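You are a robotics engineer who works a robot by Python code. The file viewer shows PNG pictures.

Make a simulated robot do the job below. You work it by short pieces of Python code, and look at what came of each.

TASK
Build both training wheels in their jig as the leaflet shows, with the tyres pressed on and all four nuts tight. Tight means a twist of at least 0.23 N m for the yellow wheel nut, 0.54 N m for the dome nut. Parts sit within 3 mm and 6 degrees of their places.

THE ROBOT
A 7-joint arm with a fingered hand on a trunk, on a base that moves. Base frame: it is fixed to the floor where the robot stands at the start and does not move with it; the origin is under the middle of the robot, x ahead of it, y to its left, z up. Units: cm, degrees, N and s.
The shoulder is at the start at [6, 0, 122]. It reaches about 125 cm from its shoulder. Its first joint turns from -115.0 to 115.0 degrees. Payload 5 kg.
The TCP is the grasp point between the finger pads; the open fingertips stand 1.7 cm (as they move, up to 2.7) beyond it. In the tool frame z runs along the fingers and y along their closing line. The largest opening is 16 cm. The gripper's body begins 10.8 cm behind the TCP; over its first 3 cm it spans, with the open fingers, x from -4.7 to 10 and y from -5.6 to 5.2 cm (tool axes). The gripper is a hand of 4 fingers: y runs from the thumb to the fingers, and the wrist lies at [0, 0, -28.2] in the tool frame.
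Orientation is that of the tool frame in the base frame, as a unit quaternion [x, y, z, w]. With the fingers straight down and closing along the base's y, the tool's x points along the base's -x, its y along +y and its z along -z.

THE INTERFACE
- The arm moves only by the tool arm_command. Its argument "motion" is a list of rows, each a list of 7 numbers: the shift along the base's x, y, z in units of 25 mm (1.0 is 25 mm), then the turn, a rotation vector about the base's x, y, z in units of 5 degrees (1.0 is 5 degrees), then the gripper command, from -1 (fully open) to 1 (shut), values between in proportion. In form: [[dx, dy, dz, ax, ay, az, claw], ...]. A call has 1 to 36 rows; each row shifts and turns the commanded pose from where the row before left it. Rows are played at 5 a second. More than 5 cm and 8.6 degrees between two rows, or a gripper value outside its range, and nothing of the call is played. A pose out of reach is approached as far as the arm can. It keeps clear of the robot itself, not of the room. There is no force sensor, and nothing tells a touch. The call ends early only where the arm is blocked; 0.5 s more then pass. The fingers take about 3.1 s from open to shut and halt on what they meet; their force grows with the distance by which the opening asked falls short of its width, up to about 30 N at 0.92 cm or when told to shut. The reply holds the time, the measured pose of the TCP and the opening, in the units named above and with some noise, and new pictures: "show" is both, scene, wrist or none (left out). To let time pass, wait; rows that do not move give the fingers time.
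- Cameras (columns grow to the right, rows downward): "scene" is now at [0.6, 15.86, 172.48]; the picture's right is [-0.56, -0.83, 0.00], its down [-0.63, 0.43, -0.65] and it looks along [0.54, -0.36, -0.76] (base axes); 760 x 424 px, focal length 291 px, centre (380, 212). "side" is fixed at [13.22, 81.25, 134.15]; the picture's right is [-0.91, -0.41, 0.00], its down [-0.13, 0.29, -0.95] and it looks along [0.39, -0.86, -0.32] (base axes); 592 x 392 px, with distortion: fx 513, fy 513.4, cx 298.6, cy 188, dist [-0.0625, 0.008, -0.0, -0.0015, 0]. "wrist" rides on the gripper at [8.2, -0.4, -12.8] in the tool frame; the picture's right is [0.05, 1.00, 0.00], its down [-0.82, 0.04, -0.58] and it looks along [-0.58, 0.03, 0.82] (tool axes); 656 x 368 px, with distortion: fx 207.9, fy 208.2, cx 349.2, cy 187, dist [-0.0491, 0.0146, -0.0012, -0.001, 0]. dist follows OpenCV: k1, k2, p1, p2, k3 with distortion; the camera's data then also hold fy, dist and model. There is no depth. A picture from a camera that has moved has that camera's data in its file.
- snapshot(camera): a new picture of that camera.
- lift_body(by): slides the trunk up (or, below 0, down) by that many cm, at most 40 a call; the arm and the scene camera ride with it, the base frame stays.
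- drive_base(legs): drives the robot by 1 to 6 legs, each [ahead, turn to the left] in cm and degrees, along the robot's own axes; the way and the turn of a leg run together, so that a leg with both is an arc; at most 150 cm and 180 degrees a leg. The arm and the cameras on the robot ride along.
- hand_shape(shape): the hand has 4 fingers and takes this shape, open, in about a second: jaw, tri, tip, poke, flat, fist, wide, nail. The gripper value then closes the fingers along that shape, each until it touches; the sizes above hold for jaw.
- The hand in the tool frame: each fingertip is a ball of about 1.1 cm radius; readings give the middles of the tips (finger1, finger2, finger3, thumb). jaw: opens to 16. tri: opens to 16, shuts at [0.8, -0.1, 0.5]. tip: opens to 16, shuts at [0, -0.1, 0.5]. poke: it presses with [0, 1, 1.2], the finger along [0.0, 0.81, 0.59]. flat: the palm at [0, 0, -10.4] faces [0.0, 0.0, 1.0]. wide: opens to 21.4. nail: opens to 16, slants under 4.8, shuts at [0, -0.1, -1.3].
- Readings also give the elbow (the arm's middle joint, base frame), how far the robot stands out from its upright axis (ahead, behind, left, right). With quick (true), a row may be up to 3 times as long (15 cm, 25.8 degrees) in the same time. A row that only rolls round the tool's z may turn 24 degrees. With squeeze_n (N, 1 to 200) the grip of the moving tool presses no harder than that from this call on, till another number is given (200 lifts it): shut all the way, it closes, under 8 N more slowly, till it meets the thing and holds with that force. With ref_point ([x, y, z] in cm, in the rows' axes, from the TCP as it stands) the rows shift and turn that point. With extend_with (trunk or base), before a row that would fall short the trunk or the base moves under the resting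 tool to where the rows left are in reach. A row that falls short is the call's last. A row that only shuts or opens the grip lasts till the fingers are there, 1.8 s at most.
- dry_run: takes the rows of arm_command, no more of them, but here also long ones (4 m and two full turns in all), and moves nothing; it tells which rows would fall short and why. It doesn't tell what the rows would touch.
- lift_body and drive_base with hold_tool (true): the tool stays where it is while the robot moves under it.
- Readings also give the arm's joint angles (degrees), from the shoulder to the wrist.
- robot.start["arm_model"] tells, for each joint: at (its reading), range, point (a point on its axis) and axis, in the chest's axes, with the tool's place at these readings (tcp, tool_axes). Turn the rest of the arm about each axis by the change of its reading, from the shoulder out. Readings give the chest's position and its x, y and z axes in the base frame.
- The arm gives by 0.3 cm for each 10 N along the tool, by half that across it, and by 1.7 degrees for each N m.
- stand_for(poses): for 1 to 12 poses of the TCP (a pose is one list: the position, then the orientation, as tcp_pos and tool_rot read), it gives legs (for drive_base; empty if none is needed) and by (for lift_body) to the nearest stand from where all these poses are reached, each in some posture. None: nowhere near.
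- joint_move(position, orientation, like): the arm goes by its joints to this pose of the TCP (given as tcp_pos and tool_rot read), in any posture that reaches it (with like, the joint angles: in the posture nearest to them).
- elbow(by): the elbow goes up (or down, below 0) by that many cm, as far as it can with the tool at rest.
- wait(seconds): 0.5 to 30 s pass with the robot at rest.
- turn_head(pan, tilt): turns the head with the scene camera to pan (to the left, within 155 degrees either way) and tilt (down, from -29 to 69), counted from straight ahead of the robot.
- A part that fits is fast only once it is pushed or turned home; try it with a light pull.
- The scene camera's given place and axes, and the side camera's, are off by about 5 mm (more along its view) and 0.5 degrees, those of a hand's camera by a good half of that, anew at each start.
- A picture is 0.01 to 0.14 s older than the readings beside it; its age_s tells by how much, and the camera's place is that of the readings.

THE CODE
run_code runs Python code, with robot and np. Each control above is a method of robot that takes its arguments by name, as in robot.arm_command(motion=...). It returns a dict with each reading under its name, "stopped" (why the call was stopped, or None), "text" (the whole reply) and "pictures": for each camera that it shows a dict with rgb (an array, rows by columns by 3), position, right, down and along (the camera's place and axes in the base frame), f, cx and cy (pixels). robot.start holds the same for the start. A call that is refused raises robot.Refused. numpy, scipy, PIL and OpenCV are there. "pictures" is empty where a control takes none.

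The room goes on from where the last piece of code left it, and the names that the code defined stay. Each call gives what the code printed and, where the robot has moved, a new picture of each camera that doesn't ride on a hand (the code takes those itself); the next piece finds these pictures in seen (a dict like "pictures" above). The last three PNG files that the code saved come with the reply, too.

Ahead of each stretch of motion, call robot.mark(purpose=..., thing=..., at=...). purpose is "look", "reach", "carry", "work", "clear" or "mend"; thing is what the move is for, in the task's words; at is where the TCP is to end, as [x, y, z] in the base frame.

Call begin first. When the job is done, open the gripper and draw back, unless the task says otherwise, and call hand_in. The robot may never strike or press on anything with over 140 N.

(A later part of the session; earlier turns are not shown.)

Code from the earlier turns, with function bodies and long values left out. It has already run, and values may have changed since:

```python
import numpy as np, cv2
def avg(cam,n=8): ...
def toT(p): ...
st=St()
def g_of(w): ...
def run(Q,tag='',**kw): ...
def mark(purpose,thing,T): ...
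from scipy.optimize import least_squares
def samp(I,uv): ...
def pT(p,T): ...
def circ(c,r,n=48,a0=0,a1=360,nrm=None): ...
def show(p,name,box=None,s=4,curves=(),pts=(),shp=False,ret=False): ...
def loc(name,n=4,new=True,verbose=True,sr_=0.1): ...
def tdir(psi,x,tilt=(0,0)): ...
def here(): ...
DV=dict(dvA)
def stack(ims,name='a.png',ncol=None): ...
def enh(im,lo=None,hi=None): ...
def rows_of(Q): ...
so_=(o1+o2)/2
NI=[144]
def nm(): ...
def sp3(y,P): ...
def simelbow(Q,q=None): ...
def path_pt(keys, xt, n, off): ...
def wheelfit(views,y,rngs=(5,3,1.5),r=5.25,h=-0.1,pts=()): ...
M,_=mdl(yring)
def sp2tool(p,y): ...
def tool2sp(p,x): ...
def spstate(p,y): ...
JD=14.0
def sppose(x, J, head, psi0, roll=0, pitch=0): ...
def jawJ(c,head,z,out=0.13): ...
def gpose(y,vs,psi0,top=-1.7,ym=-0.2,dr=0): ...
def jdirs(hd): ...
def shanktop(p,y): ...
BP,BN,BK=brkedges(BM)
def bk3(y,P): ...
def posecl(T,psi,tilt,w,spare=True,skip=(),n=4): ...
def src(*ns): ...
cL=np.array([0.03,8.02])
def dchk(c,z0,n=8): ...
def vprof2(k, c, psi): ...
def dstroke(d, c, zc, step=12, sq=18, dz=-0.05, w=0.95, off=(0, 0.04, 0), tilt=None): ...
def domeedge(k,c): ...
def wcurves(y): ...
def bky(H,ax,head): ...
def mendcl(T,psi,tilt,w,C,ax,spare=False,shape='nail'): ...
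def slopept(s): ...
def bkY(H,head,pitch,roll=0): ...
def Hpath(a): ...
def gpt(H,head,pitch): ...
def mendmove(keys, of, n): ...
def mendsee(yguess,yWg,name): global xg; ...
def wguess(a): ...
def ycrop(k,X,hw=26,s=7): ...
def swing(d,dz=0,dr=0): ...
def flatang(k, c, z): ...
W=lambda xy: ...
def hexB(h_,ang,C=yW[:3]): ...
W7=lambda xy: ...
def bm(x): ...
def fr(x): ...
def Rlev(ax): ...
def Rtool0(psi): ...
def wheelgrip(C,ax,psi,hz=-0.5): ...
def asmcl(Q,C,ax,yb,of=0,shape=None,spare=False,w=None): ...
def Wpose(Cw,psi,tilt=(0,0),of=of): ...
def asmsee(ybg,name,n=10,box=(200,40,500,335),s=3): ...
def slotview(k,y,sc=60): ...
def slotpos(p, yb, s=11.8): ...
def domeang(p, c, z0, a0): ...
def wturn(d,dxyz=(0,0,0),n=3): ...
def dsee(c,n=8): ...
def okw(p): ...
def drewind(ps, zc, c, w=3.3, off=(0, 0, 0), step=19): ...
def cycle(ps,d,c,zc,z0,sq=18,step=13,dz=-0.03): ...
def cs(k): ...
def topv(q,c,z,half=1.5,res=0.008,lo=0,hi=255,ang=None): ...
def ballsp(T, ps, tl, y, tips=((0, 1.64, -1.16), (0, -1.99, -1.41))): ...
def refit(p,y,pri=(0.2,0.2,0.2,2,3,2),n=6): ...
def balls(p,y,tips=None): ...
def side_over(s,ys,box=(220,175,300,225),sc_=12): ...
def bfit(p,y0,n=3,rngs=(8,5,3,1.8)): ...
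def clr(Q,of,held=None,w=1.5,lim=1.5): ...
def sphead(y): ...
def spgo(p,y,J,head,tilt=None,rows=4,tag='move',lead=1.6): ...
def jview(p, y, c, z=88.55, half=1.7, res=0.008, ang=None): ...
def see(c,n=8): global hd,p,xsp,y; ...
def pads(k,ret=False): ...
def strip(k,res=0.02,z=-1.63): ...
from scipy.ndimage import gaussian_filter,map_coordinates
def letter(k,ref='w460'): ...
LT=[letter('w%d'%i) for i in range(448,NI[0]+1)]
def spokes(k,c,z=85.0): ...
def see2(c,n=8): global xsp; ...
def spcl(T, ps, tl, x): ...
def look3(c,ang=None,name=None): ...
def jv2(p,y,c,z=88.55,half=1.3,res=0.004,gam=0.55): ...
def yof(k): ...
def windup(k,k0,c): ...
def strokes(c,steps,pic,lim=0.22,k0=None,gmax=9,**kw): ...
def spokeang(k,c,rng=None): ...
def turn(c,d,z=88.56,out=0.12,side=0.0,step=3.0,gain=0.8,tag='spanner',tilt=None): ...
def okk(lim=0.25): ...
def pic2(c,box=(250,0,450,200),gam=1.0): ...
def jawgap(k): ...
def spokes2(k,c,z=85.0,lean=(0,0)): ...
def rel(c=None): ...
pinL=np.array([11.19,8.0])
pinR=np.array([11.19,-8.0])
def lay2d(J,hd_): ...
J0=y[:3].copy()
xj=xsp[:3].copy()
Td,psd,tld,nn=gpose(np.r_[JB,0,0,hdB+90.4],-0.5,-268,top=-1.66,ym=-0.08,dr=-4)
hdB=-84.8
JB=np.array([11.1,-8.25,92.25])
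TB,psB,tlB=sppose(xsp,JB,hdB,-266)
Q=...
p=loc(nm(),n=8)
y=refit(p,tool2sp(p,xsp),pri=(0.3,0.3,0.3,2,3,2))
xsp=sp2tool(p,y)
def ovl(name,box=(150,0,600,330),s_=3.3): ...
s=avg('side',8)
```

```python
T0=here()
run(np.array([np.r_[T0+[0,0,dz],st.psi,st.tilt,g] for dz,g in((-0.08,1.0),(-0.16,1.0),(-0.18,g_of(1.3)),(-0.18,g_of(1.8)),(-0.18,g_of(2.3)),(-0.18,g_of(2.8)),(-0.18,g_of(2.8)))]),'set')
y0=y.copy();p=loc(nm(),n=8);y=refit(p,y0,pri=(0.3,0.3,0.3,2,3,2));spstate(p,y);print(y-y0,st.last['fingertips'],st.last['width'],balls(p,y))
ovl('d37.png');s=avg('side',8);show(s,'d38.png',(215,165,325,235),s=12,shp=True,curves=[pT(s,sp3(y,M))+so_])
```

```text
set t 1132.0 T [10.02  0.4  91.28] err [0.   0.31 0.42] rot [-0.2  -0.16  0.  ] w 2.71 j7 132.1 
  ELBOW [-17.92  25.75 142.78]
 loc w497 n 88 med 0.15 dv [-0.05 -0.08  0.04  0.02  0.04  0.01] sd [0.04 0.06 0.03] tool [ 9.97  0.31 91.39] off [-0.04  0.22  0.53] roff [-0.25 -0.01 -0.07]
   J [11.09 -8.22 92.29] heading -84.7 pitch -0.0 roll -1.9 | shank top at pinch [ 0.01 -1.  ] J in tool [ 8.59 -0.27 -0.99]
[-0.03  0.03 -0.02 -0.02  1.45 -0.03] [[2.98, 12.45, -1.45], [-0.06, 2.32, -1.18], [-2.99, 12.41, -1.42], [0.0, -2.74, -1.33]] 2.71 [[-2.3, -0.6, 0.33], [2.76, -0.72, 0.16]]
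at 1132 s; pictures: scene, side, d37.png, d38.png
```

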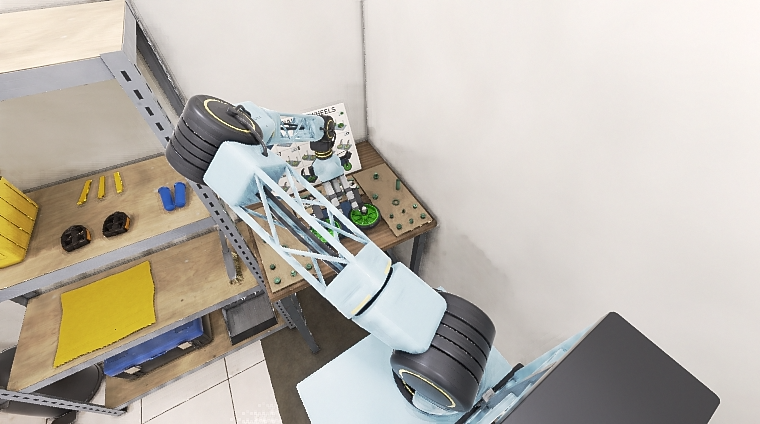

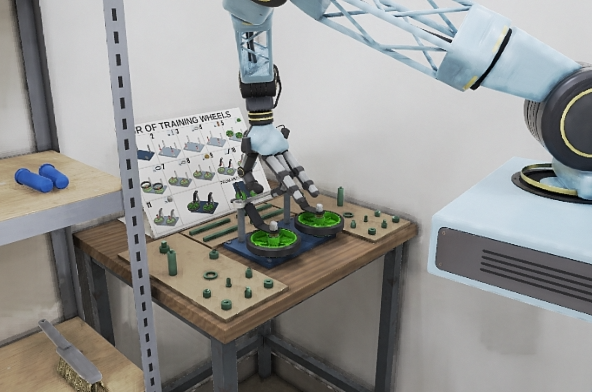

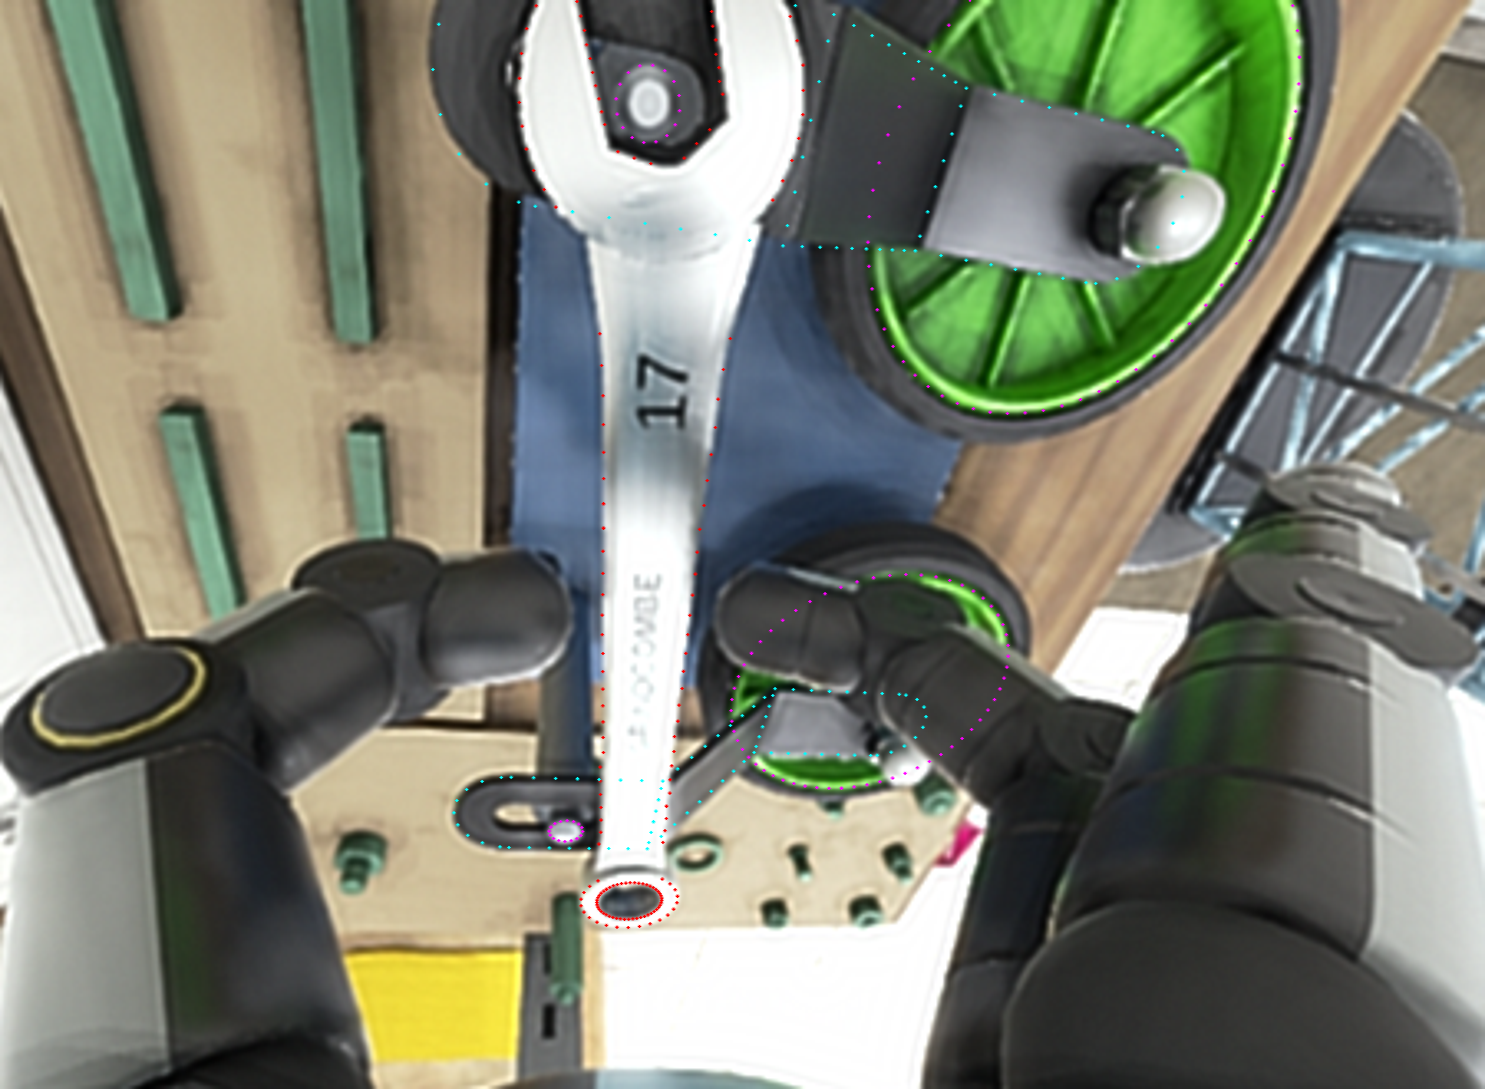

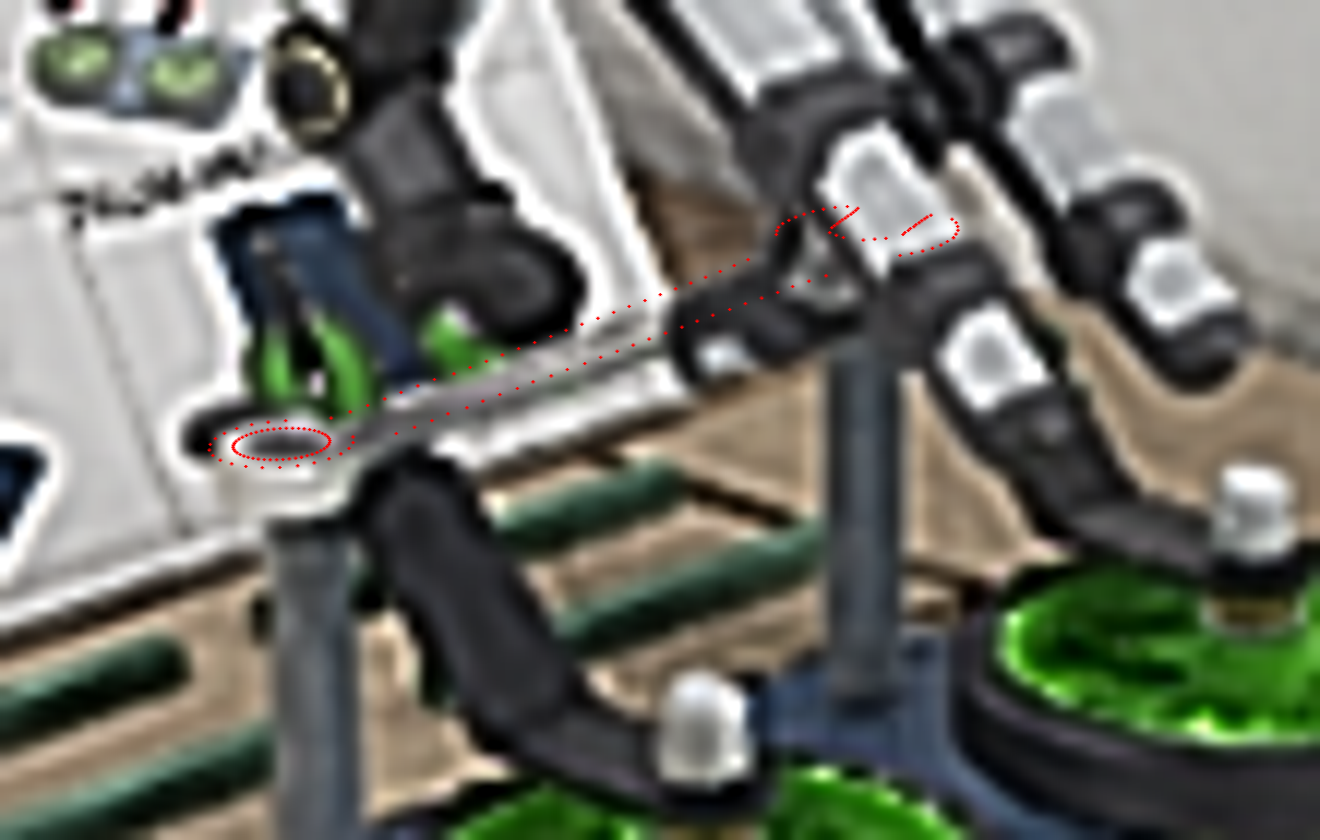

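```python
ysp=y.copy();ysp[3:]=[0,0.5,sphead(y)+90.4];ysp=refit(p,ysp,pri=(0.3,0.3,0.3,2,0.3,2));spstate(p,ysp)
T,ps,tl,nn=gpose(ysp,-0.5,-266,top=-1.69,ym=-0.08,dr=-4);print(T,ps,tl,here()+st.off,st.psi,st.tilt,ballsp(T,ps,tl,ysp).tolist())
of=st.off.copy();T0=here();t0=np.array(st.tilt);ps0=st.psi
mark('mend','spanner',T)
run(np.array([np.r_[T0+(T-of-T0)*a,ps0+(ps-ps0)*a,t0+(np.array(tl)-t0)*a,g_of(w)] for a,w in((0.2,2.8),(0.55,2.8),(0.85,2.6),(1,2.25),(1,2.25))]),'in',squeeze_n=7)
p=loc(nm(),n=8);y=refit(p,ysp,pri=(0.2,0.2,0.2,2,0.6,2));spstate(p,y);print(y-ysp,st.last['fingertips'],balls(p,y),balls(p,y,((0,1.64,-1.16),(0,-1.99,-1.41))))
def gpic(): stack([show(p,'',(200,0,480,320),s=3.0,shp=True,curves=[sp3(y,M)],ret=True),show(p,'',(305,155,385,220),s=10,shp=False,ret=True)],'d39.png')
gpic()
```

```text
J [11.09 -8.23 92.32] heading -84.7 pitch 0.0 roll -0.6 | shank top at pinch [ 0.01 -1.01] J in tool [ 8.59 -0.27 -1.01]
[ 9.83  0.49 90.72] -264.7276021894466 (np.float64(-4.604941786942573), np.float64(-0.6994986603790496)) [ 9.97  0.31 91.39] -264.8916012389329 [-5.5  -0.65] [[-1.75, -0.48, -0.41], [1.89, -0.51, -0.41]]
in t 1133.5 T [ 9.68  0.48 90.63] err [-0.19  0.21  0.45] rot [ 0.02  0.22 -0.17] w 2.31 j7 130.9 
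  ELBOW [-18.22  26.34 142.23]
 loc w498 n 82 med 0.08 dv [ 0.   -0.03  0.02  0.    0.01 -0.03] sd [0.03 0.06 0.03] tool [ 9.76  0.43 90.73] off [-0.11  0.15  0.55] roff [-0.11  0.2  -0.17]
   J [11.1  -8.27 92.3 ] heading -84.7 pitch -0.1 roll -0.5 | shank top at pinch [-0.15 -1.69] J in tool [ 8.76 -0.43 -1.71]
[ 0.01 -0.04 -0.01  0.12 -0.07  0.07] [[2.98, 12.45, -1.45], [-0.01, 2.2, -1.09], [-2.98, 12.53, -1.61], [0.01, -2.4, -1.35]] [[-2.39, -0.48, -0.42], [2.22, -0.55, -0.5]] [[-1.83, -0.49, -0.39], [1.81, -0.53, -0.41]]
at 1133 s; pictures: scene, side, d39.png
```

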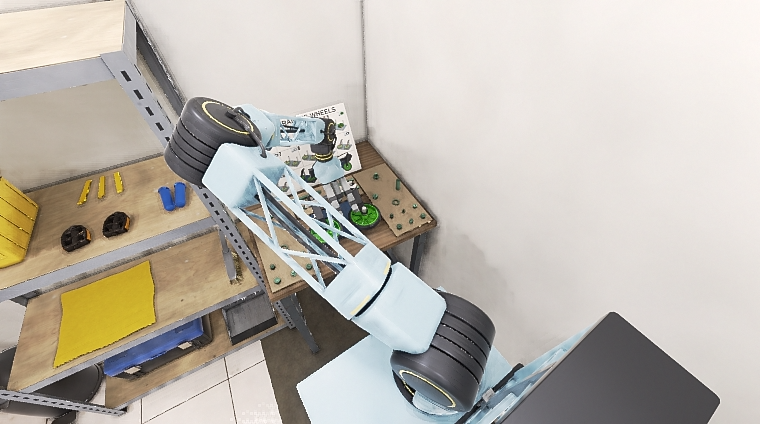

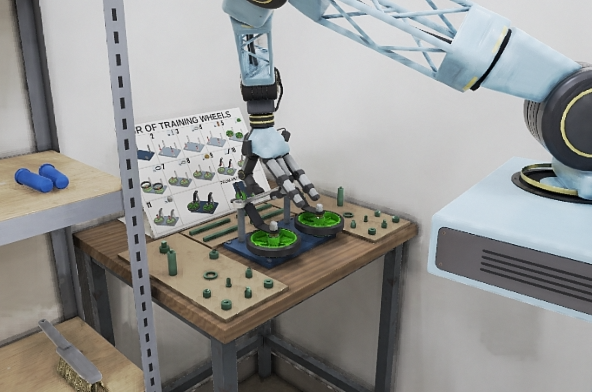

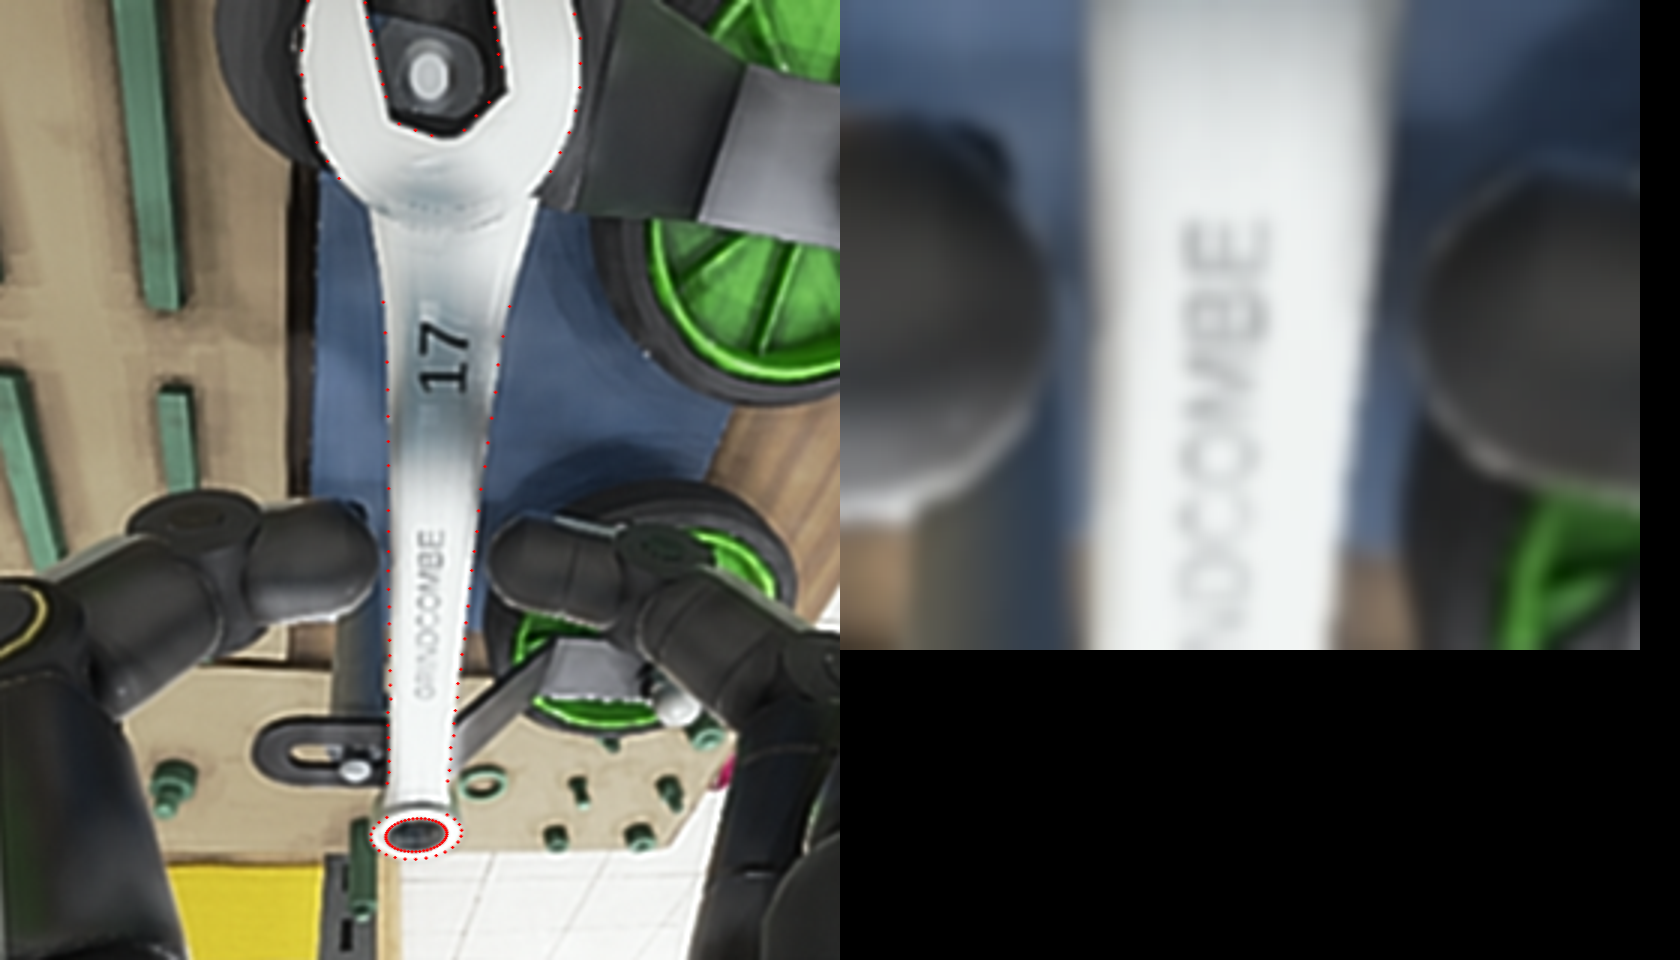

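```python
ysp=y.copy();T1=here()
run(np.array([np.r_[T1,st.psi,st.tilt,g_of(w)] for w in(1.85,1.85,1.45,1.45)]),'pinch',squeeze_n=7)
p=loc(nm(),n=8);y=refit(p,ysp,pri=(0.2,0.2,0.2,2,1,2));spstate(p,y);print(y-ysp,st.last['fingertips'],balls(p,y));gpic()
```

```text
pinch t 1135.2 T [ 9.7  0.5 90.6] err [-0.17  0.22  0.42] rot [ 0.02  0.22 -0.17] w 1.47 j7 130.9 
  ELBOW [-17.95  26.43 142.41]
 loc w499 n 77 med 0.09 dv [-0.01 -0.02  0.04 -0.03  0.02 -0.03] sd [0.03 0.06 0.03] tool [ 9.76  0.45 90.72] off [-0.11  0.17  0.53] roff [-0.15  0.2  -0.16]
   J [11.09 -8.26 92.3 ] heading -84.7 pitch -0.1 roll -1.2 | shank top at pinch [-0.14 -1.71] J in tool [ 8.78 -0.41 -1.71]
[-0.01  0.01 -0.    0.02  0.66 -0.03] [[3.02, 10.88, -0.31], [-0.02, 1.78, -1.22], [-3.06, 10.81, -0.3], [-0.07, -2.1, -1.35]] [[-1.95, -0.46, -0.37], [1.94, -0.44, -0.48]]
at 1135 s; pictures: scene, side, d39.png
```

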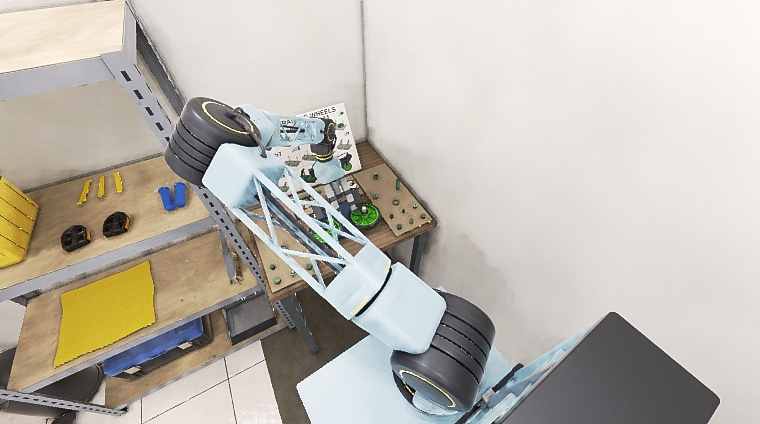

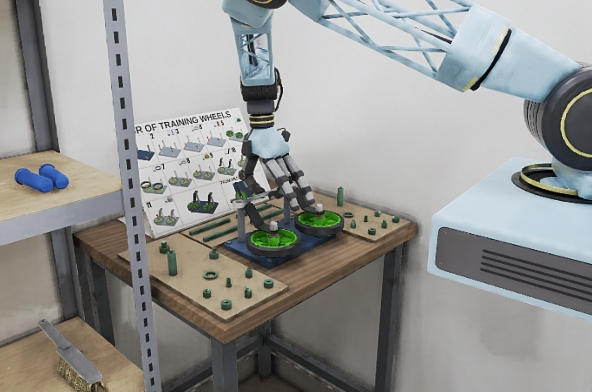

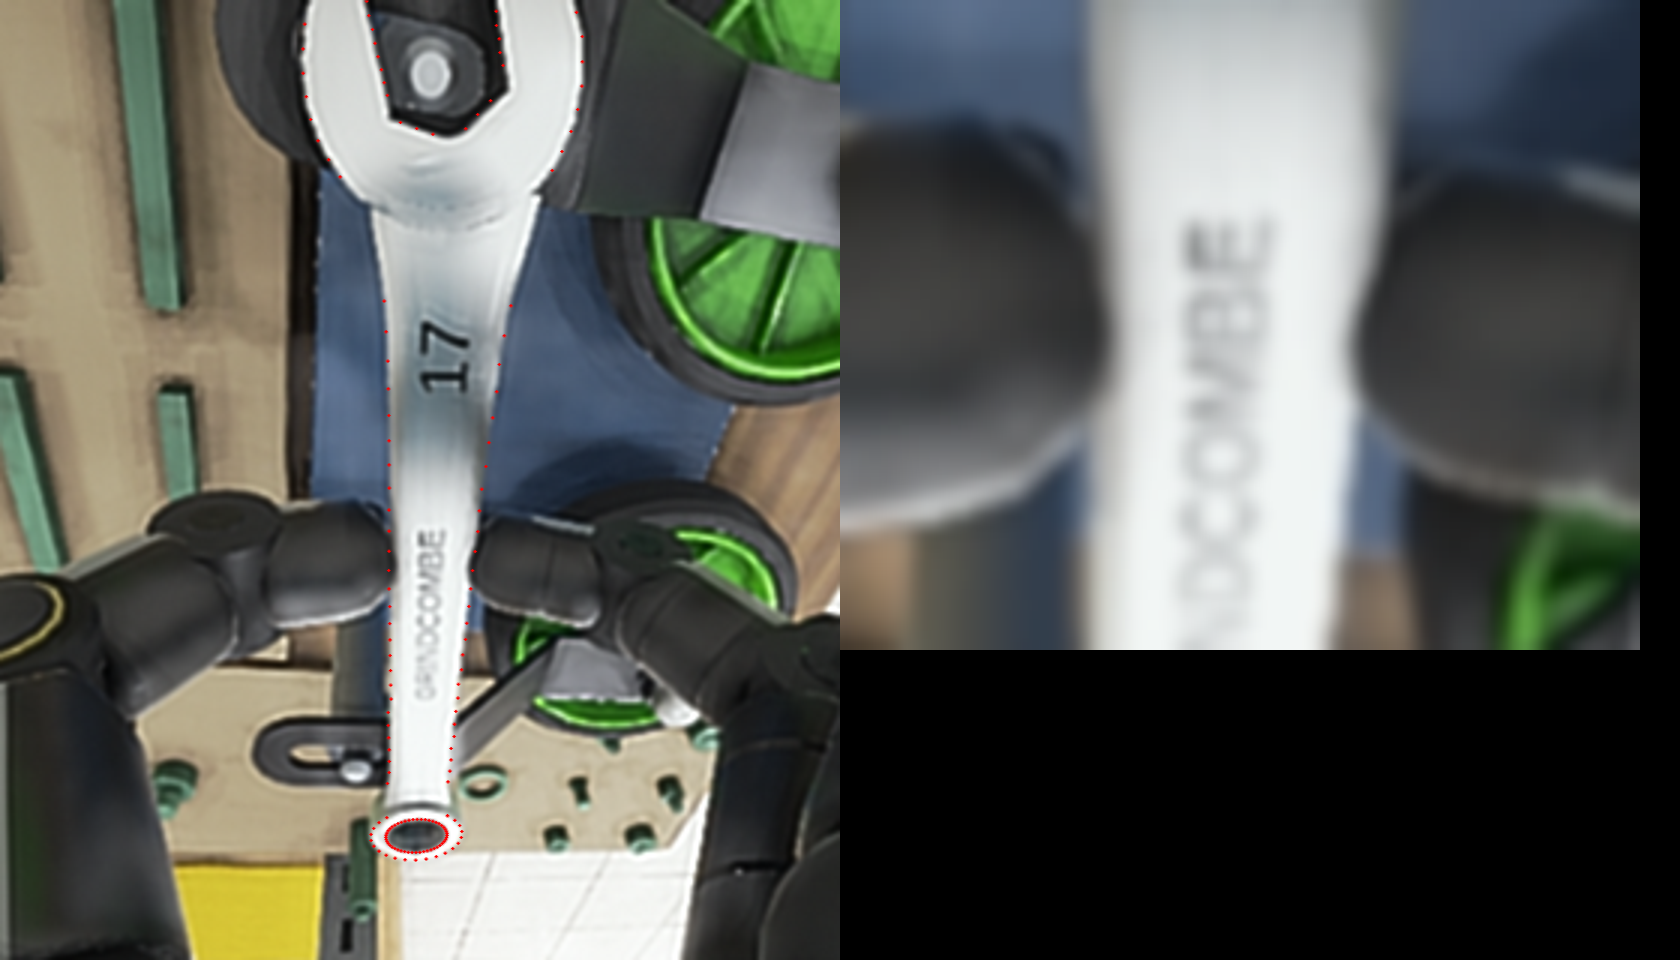

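```python
ysp=y.copy()
run(np.array([np.r_[T1,st.psi,st.tilt,g_of(1.1)],np.r_[T1,st.psi,st.tilt,1.0],np.r_[T1,st.psi,st.tilt,1.0]]),'shut',squeeze_n=7)
p=loc(nm(),n=8);y=refit(p,ysp,pri=(0.2,0.2,0.2,2,1,2));spstate(p,y);print(y-ysp,st.last['fingertips'],balls(p,y));xsp=sp2tool(p,y)
ok=st.last['width']>1.3 and abs(shanktop(p,y)[1]+1.69)<0.12
if ok:
    run(np.array([np.r_[T1+[0,0,dz],st.psi,st.tilt,1.0] for dz in(0.1,0.3,0.6,0.9,1.1)]),'firm',squeeze_n=12)
    p=loc(nm(),n=8);y=refit(p,tool2sp(p,xsp),pri=(0.2,0.2,0.2,2,2,2));spstate(p,y);print(st.last['fingertips'],balls(p,y));xsp=sp2tool(p,y)
gpic()
```

```text
shut t 1136.2 T [ 9.7  0.5 90.6] err [-0.17  0.22  0.42] rot [ 0.02  0.22 -0.17] w 1.35 j7 130.9 
  ELBOW [-17.95  26.43 142.41]
 loc w500 n 80 med 0.11 dv [-0.   -0.02  0.04 -0.02  0.01 -0.03] sd [0.03 0.06 0.03] tool [ 9.76  0.45 90.72] off [-0.11  0.18  0.53] roff [-0.14  0.19 -0.16]
   J [11.08 -8.26 92.3 ] heading -84.7 pitch -0.1 roll -1.1 | shank top at pinch [-0.13 -1.71] J in tool [ 8.78 -0.4  -1.71]
[-0.   -0.   -0.01  0.03 -0.13  0.03] [[2.94, 9.57, 0.42], [-0.04, 1.6, -1.22], [-3.04, 10.06, 0.18], [0.0, -2.05, -1.41]] [[-1.76, -0.43, -0.37], [1.9, -0.51, -0.42]]
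firm t 1137.6 T [ 9.83  0.7  91.64] err [-0.04  0.43  0.36] rot [ 0.02  0.22 -0.17] w 1.2 j7 131.3 
  ELBOW [-18.54  26.42 143.16]
 loc w501 n 68 med 0.19 dv [ 0.08  0.06 -0.01  0.01  0.02 -0.02] sd [0.04 0.07 0.03] tool [ 9.74  0.48 91.81] off [-0.13  0.2   0.52] roff [-0.14  0.19 -0.17]
   J [11.06 -8.25 93.23] heading -84.7 pitch -1.2 roll 0.5 | shank top at pinch [-0.13 -1.7 ] J in tool [ 8.8  -0.41 -1.55]
[[2.95, 9.42, 0.54], [-0.04, 1.6, -1.22], [-2.93, 9.59, 0.42], [0.0, -2.05, -1.41]] [[-1.76, -0.42, -0.32], [1.89, -0.5, -0.47]]
at 1138 s; pictures: scene, side, d39.png
```

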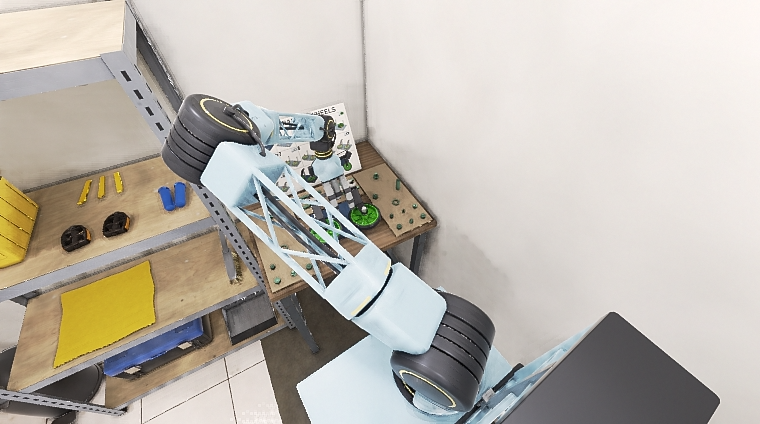

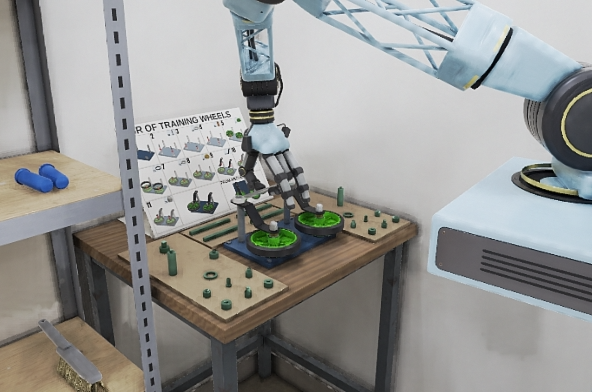

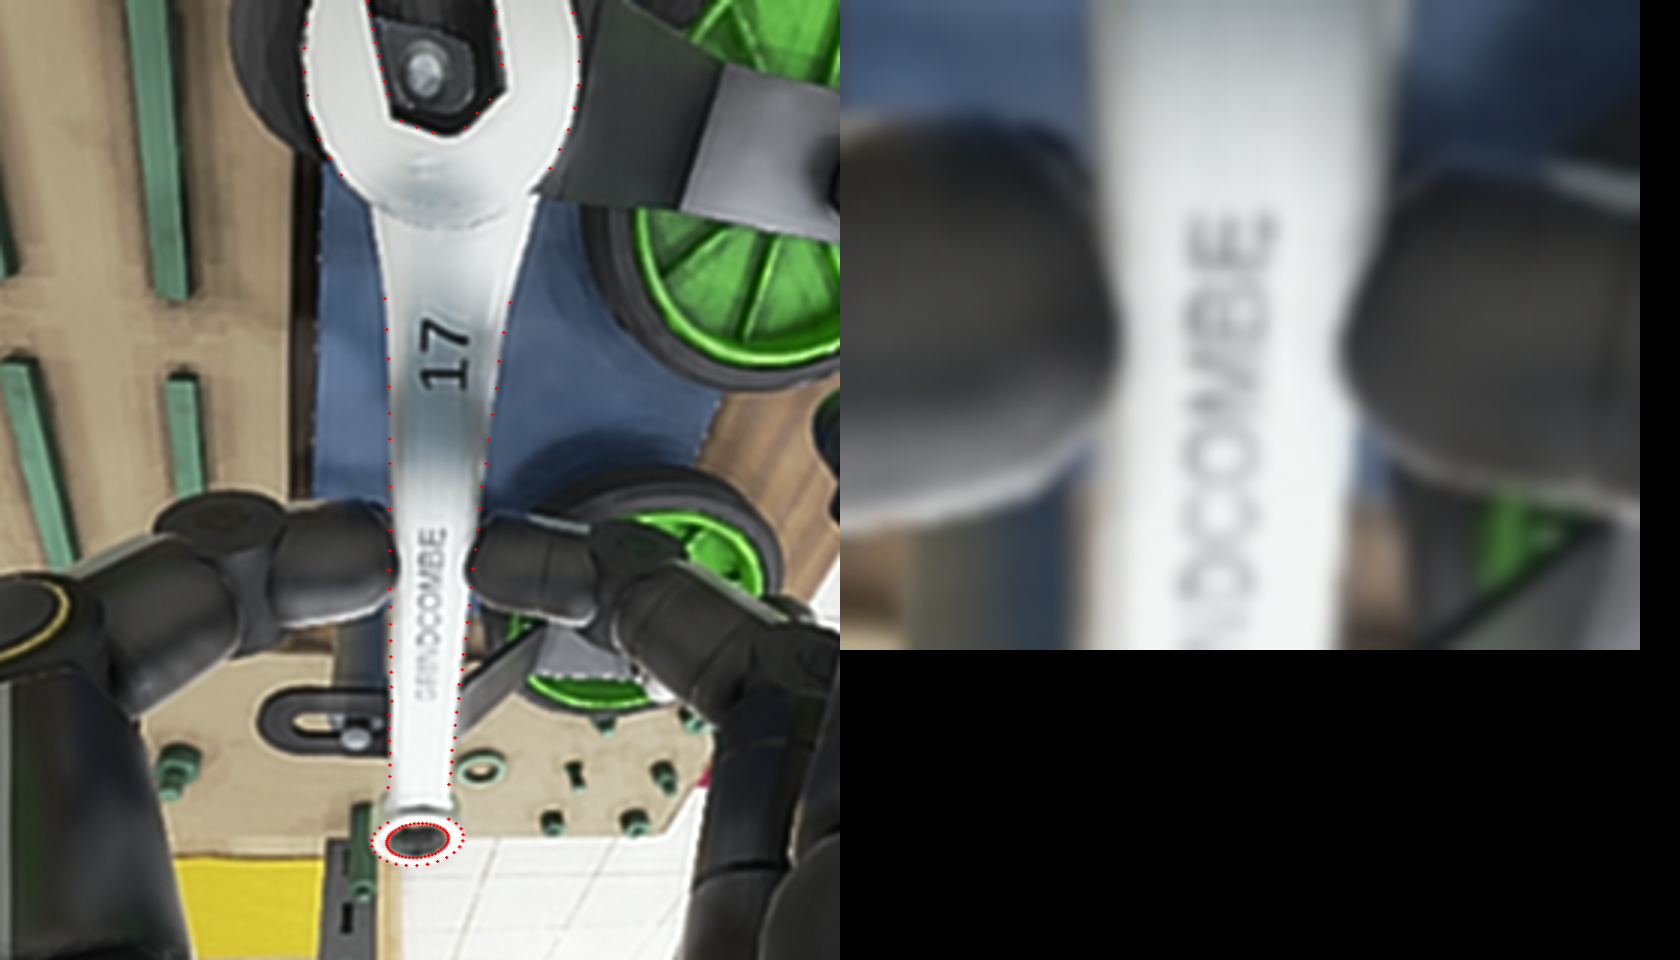

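```python
hd=sphead(y);YAW0=(hd-st.psi-180+180)%360-180;print('yaw',YAW0,st.tilt)
# corner angle of the left nut from earlier pictures
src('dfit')
hdP=-54.0;tlP=np.array([-4.9,0.0]);psP=hdP-180-YAW0;xm=xsp[:3].copy();J0=y[:3].copy();Jh=jawJ(cL,hdP,90.9,out=0.17);of=np.array([-0.15,0.12,0.57])
Q=path_pt([(J0+[-0.1,0,0.4],st.psi,st.tilt),(J0+[-1.6,0.6,0.9],st.psi+2,st.tilt),(np.array([4.5,-0.5,93.8]),st.psi+15,tlP),(Jh+[0.7,-1.4,1.3],psP-3,tlP),(Jh+[0.1,-0.2,0.4],psP,tlP),(Jh,psP,tlP)],xm,[1,2,4,5,2,2],st.off);Q[:,6]=1
for q in Q[::2]:
    a=spcl(q[:3]+st.off,q[3],q[4:6],xsp);print(a[0][:3].round(1),a[1],a[2])
for az in(126,110,95,85):
    ps=az-360-YAW0;T=jawJ(cL,az-180,88.75)-tdir(ps,xm,tlP);a=spcl(T,ps,tlP,xsp);print(az,T.round(1),a[1],a[2])
print(robot.dry_run(motion=rows_of(Q))['text'][:200])
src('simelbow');
try: print(simelbow(Q))
except Exception as e: print(e)
```

```text
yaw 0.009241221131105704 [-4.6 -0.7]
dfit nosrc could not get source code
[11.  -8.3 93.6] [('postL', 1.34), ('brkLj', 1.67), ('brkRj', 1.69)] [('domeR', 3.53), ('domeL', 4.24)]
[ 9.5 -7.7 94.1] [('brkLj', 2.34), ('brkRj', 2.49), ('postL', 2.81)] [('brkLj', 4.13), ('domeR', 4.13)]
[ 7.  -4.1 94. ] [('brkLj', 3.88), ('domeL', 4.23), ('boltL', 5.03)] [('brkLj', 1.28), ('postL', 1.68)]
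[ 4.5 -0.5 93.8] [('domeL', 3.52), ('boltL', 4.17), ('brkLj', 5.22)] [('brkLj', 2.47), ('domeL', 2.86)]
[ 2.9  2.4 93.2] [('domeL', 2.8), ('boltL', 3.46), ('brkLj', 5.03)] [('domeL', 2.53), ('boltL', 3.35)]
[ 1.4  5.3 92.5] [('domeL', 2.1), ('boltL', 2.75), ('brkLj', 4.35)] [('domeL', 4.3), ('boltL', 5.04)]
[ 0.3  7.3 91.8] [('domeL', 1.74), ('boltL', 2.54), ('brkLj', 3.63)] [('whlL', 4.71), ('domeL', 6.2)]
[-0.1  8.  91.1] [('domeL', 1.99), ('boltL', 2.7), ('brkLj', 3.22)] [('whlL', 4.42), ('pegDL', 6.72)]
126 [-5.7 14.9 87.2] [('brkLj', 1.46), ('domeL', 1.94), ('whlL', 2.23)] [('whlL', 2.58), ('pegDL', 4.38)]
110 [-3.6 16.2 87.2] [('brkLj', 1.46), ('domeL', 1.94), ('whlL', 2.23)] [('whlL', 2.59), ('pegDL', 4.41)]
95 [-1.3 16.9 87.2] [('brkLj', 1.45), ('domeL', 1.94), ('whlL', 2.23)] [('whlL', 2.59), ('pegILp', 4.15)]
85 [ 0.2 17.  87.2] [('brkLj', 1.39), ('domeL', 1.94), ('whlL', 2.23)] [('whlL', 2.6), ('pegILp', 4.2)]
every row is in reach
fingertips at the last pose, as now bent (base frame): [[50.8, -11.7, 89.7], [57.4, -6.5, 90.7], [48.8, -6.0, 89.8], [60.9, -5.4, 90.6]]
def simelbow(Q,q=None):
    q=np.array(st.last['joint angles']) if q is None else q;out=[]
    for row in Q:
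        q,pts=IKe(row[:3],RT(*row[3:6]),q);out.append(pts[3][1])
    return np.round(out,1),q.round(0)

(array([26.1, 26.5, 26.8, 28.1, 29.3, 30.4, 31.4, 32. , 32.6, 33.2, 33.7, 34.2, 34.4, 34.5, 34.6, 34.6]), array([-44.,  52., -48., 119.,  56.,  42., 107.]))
at 1138 s; pictures: scene, side
```

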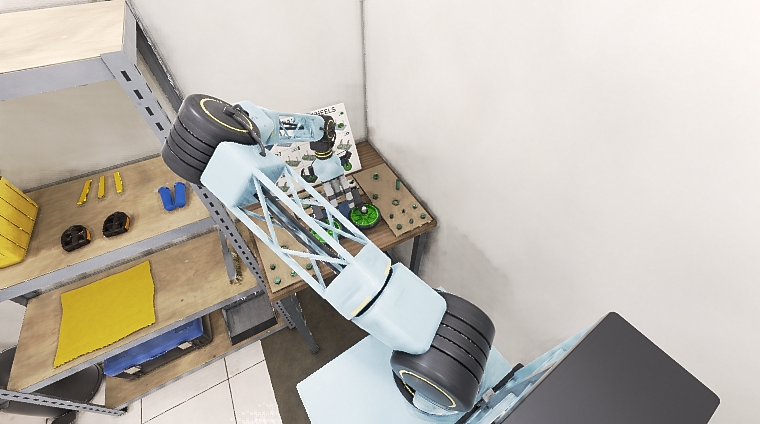

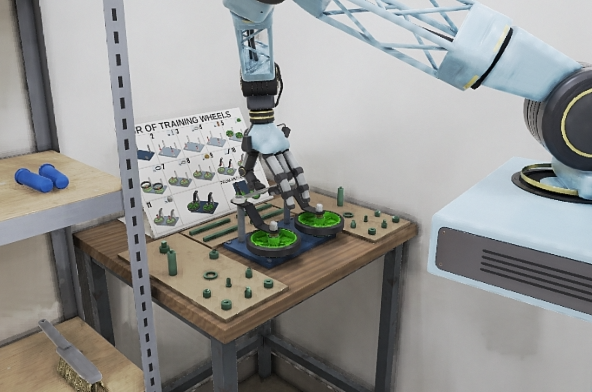

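```python
Q=path_pt([(J0+[-0.15,0,0.4],st.psi,st.tilt),(J0+[-2.3,0.5,1.1],st.psi+2,st.tilt),(np.array([3.6,-1.3,94.0]),st.psi+15,tlP),(Jh+[0.5,-1.5,1.3],psP-3,tlP),(Jh+[0.1,-0.2,0.4],psP,tlP),(Jh,psP,tlP)],xm,[1,2,4,5,2,2],st.off);Q[:,6]=1
print(min(spcl(q[:3]+st.off,q[3],q[4:6],xsp)[2][0][1] for q in Q))
mark('work','left dome nut',np.r_[cL,88.75]-tdir(psP,xm,tlP));run(Q,'to left nut')
im=see(cL);LT.append(letter('w%d'%NI[0]));rel(cL)
stack([show(p,'',(290,0,400,85),s=7,shp=True,ret=True,curves=[sp3(y,M)]),enh(jview(p,y,cL,half=1.4,res=0.005),40,240),topv(p,cL,88.55,half=1.6,res=0.006,ang=20)],'d40.png')
```

```text
1.69
to left nut t 1141.1 T [-5.65 14.91 89.36] err [-0.07  0.18  0.49] rot [-0.01 -0.17 -0.45] w 1.2 j7 107.8 
  ELBOW [-30.29  34.81 150.85]
w502 az 125.7 J [-0.2   8.01 90.86] axis: along 0.16 left 0.16 | pitch -0.9 roll -1.4 | shank y -0.134 z -1.67 yaw -0.24 Jz -1.44 Jx 8.80| lag 0.06 (-0.05) along -0.20 z 0.57 rx 0.13 rz -0.48 | w 1.20 f 1.60 t -2.05
w502 shank -0.089 yaw -0.39 dx 0.062 | thumb -0.822 finger 0.564 gap 1.386 | in thumb -0.733 in finger -0.652 diff 0.081 | corr 0.92
   normal along 1.2 left 1.1 | nut lean along -0.7 left -1.6 | rel roll 2.8
at 1141 s; pictures: scene, side
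```

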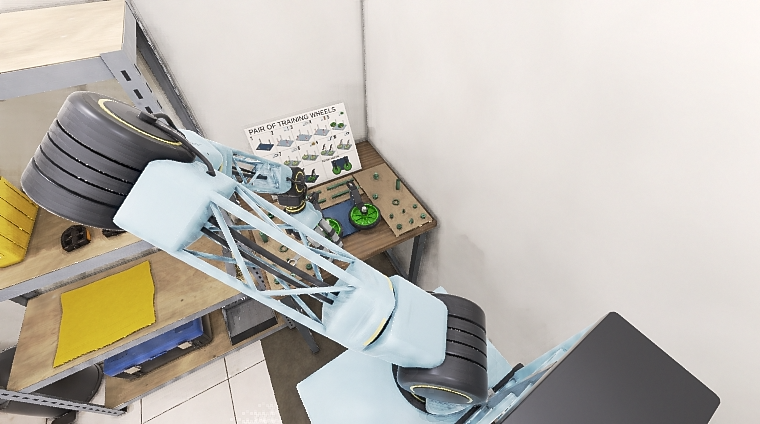

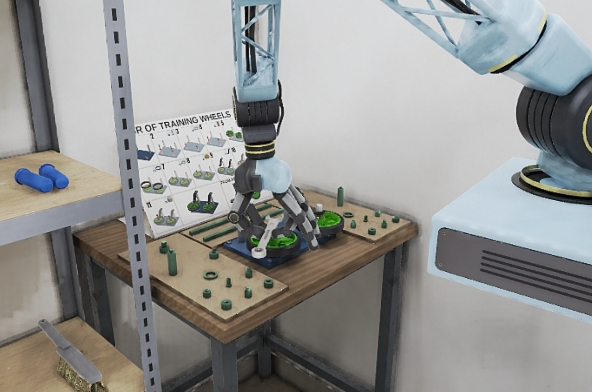

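View /workdir/runs/start0/d40.png

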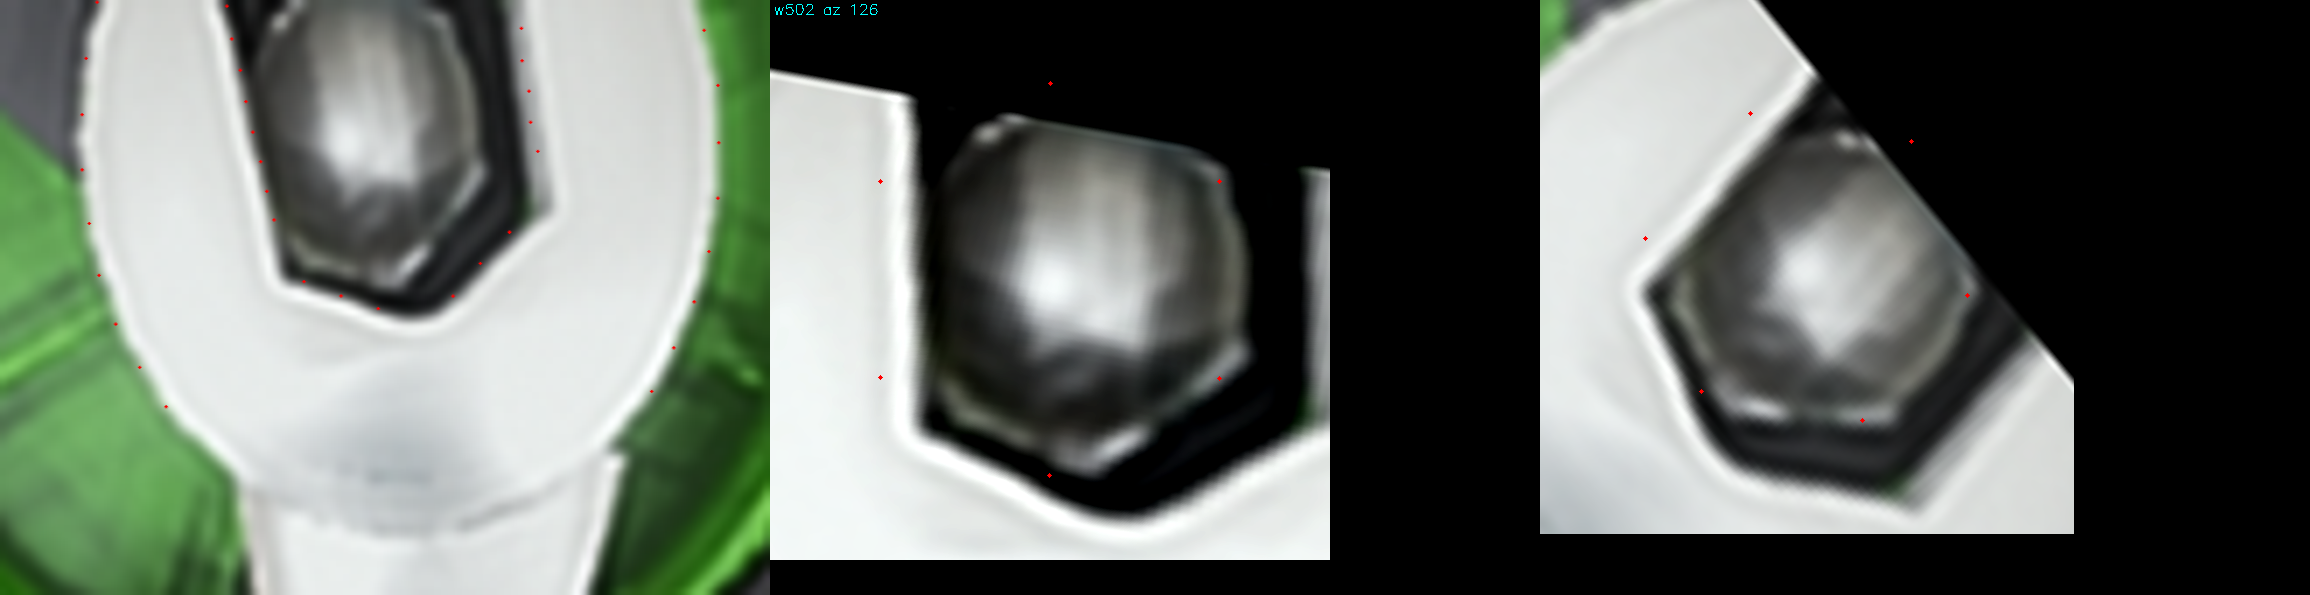

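```python
def hexfit(q,c0,a0,z=88.5,edges=(2,3,4,1),hd_=None,R_=0.85,show_=None):
    x=np.r_[c0,a0];I=np.asarray(q['rgb'],np.float32).mean(2);Ig=np.sqrt(np.clip(I,0,None))
    for rng in(0.2,0.12,0.08):
        D=[]
        for e in edges:
            an=np.radians(x[2]+30+60*e);n_=np.array([np.cos(an),np.sin(an)]);t_=np.array([-n_[1],n_[0]])
            for s_ in np.linspace(-0.38,0.38,9):
                rr=np.arange(R_-rng,R_+rng,0.005);P=np.c_[x[:2]+rr[:,None]*n_+s_*t_,np.full(len(rr),z)];v=samp(Ig,pT(q,P));g=-np.gradient(gaussian_filter(v,3));j=g.argmax()
                if 0<j<len(rr)-1 and g[j]>0.03: D.append((e,*P[j,:2],g[j]))
        D=np.array(D)
        def f(x):
            an=np.radians(x[2]+30+60*D[:,0]);return ((D[:,1]-x[0])*np.cos(an)+(D[:,2]-x[1])*np.sin(an)-R_)/0.02
        so=least_squares(f,x,loss='cauchy');x=so.x
    print('hex',x.round(2),'n',[int((D[:,0]==e).sum()) for e in edges],'res',np.round([np.mean(so.fun[D[:,0]==e])*0.02 if (D[:,0]==e).any() else 9 for e in edges],3))
    return x,D
def hexview(q,x,D=None,z=88.5,half=1.4,res=0.003,gam=0.6):
    al,lf=jdirs(hd);g=np.arange(-half,half,res);A,B=np.meshgrid(g,g,indexing='ij');P=np.r_[x[:2],z]-A[...,None]*al-B[...,None]*lf
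    w=pT(q,P.reshape(-1,3)).reshape(len(g),len(g),2).astype(np.float32);im=cv2.remap(np.asarray(q['rgb'],np.float32),w[...,0],w[...,1],cv2.INTER_CUBIC);im=(255*(np.clip(im,0,255)/255)**gam).astype(np.uint8).copy()
    f=lambda P:(int((half-(P-x[:2])@lf[:2])/res),int((half-(P-x[:2])@al[:2])/res))
    C=[f(x[:2]+0.981*np.array([np.cos(a),np.sin(a)])) for a in np.radians(x[2]+60*np.arange(6))]
    for a in C: cv2.circle(im,a,3,(255,0,0),-1)
    if D is not None:
        for d in D: cv2.circle(im,f(d[1:3]),2,(0,255,255),-1)
    return im
al,lf=jdirs(hd);xh,Dh=hexfit(p,cL-0.17*lf[:2],hd+JD+4,edges=(1,2,3,4));print('jaw dir',hd+JD,'offset along,left',(xh[:2]-cL)@al[:2],(xh[:2]-cL)@lf[:2],'cam',toT(p['position']) if 'position' in p else None)
wheelfit([(p,np.zeros(2),1,3,1.5)],[0,8,85.95,0,0],rngs=(5,3,1.5));print(DV['w502'])
stack([hexview(p,xh,Dh),show(dict(p,rgb=enh(p['rgb'],0,220)),'',(180,0,520,330),s=2.8,shp=True,ret=True,curves=[bk3(bkY([0.05,8.02,87.5],0,0),BP),circ([0,8,85.85],5.25,60)[0]])],'d41.png')
```

```text
hex [ -0.07   7.94 -34.34] n [0, 9, 9, 9] res [ 9.    0.   -0.01  0.01]
jaw dir -40.25159367468918 offset along,left -0.028103431798819446 -0.1274602888461604 cam [ -0.08   9.19 102.03]
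  rim [ 0.13  8.09 86.07 -3.6   4.25] axis [0.07 0.06 1.  ] lean 5.6 n [51] 44 head bottom [-0.12  7.88 82.74] nut mid [ 0.21  8.15 87.04]
[-0.03  0.06  0.08  0.02  0.01  0.01]
at 1141 s; pictures: d41.png
```

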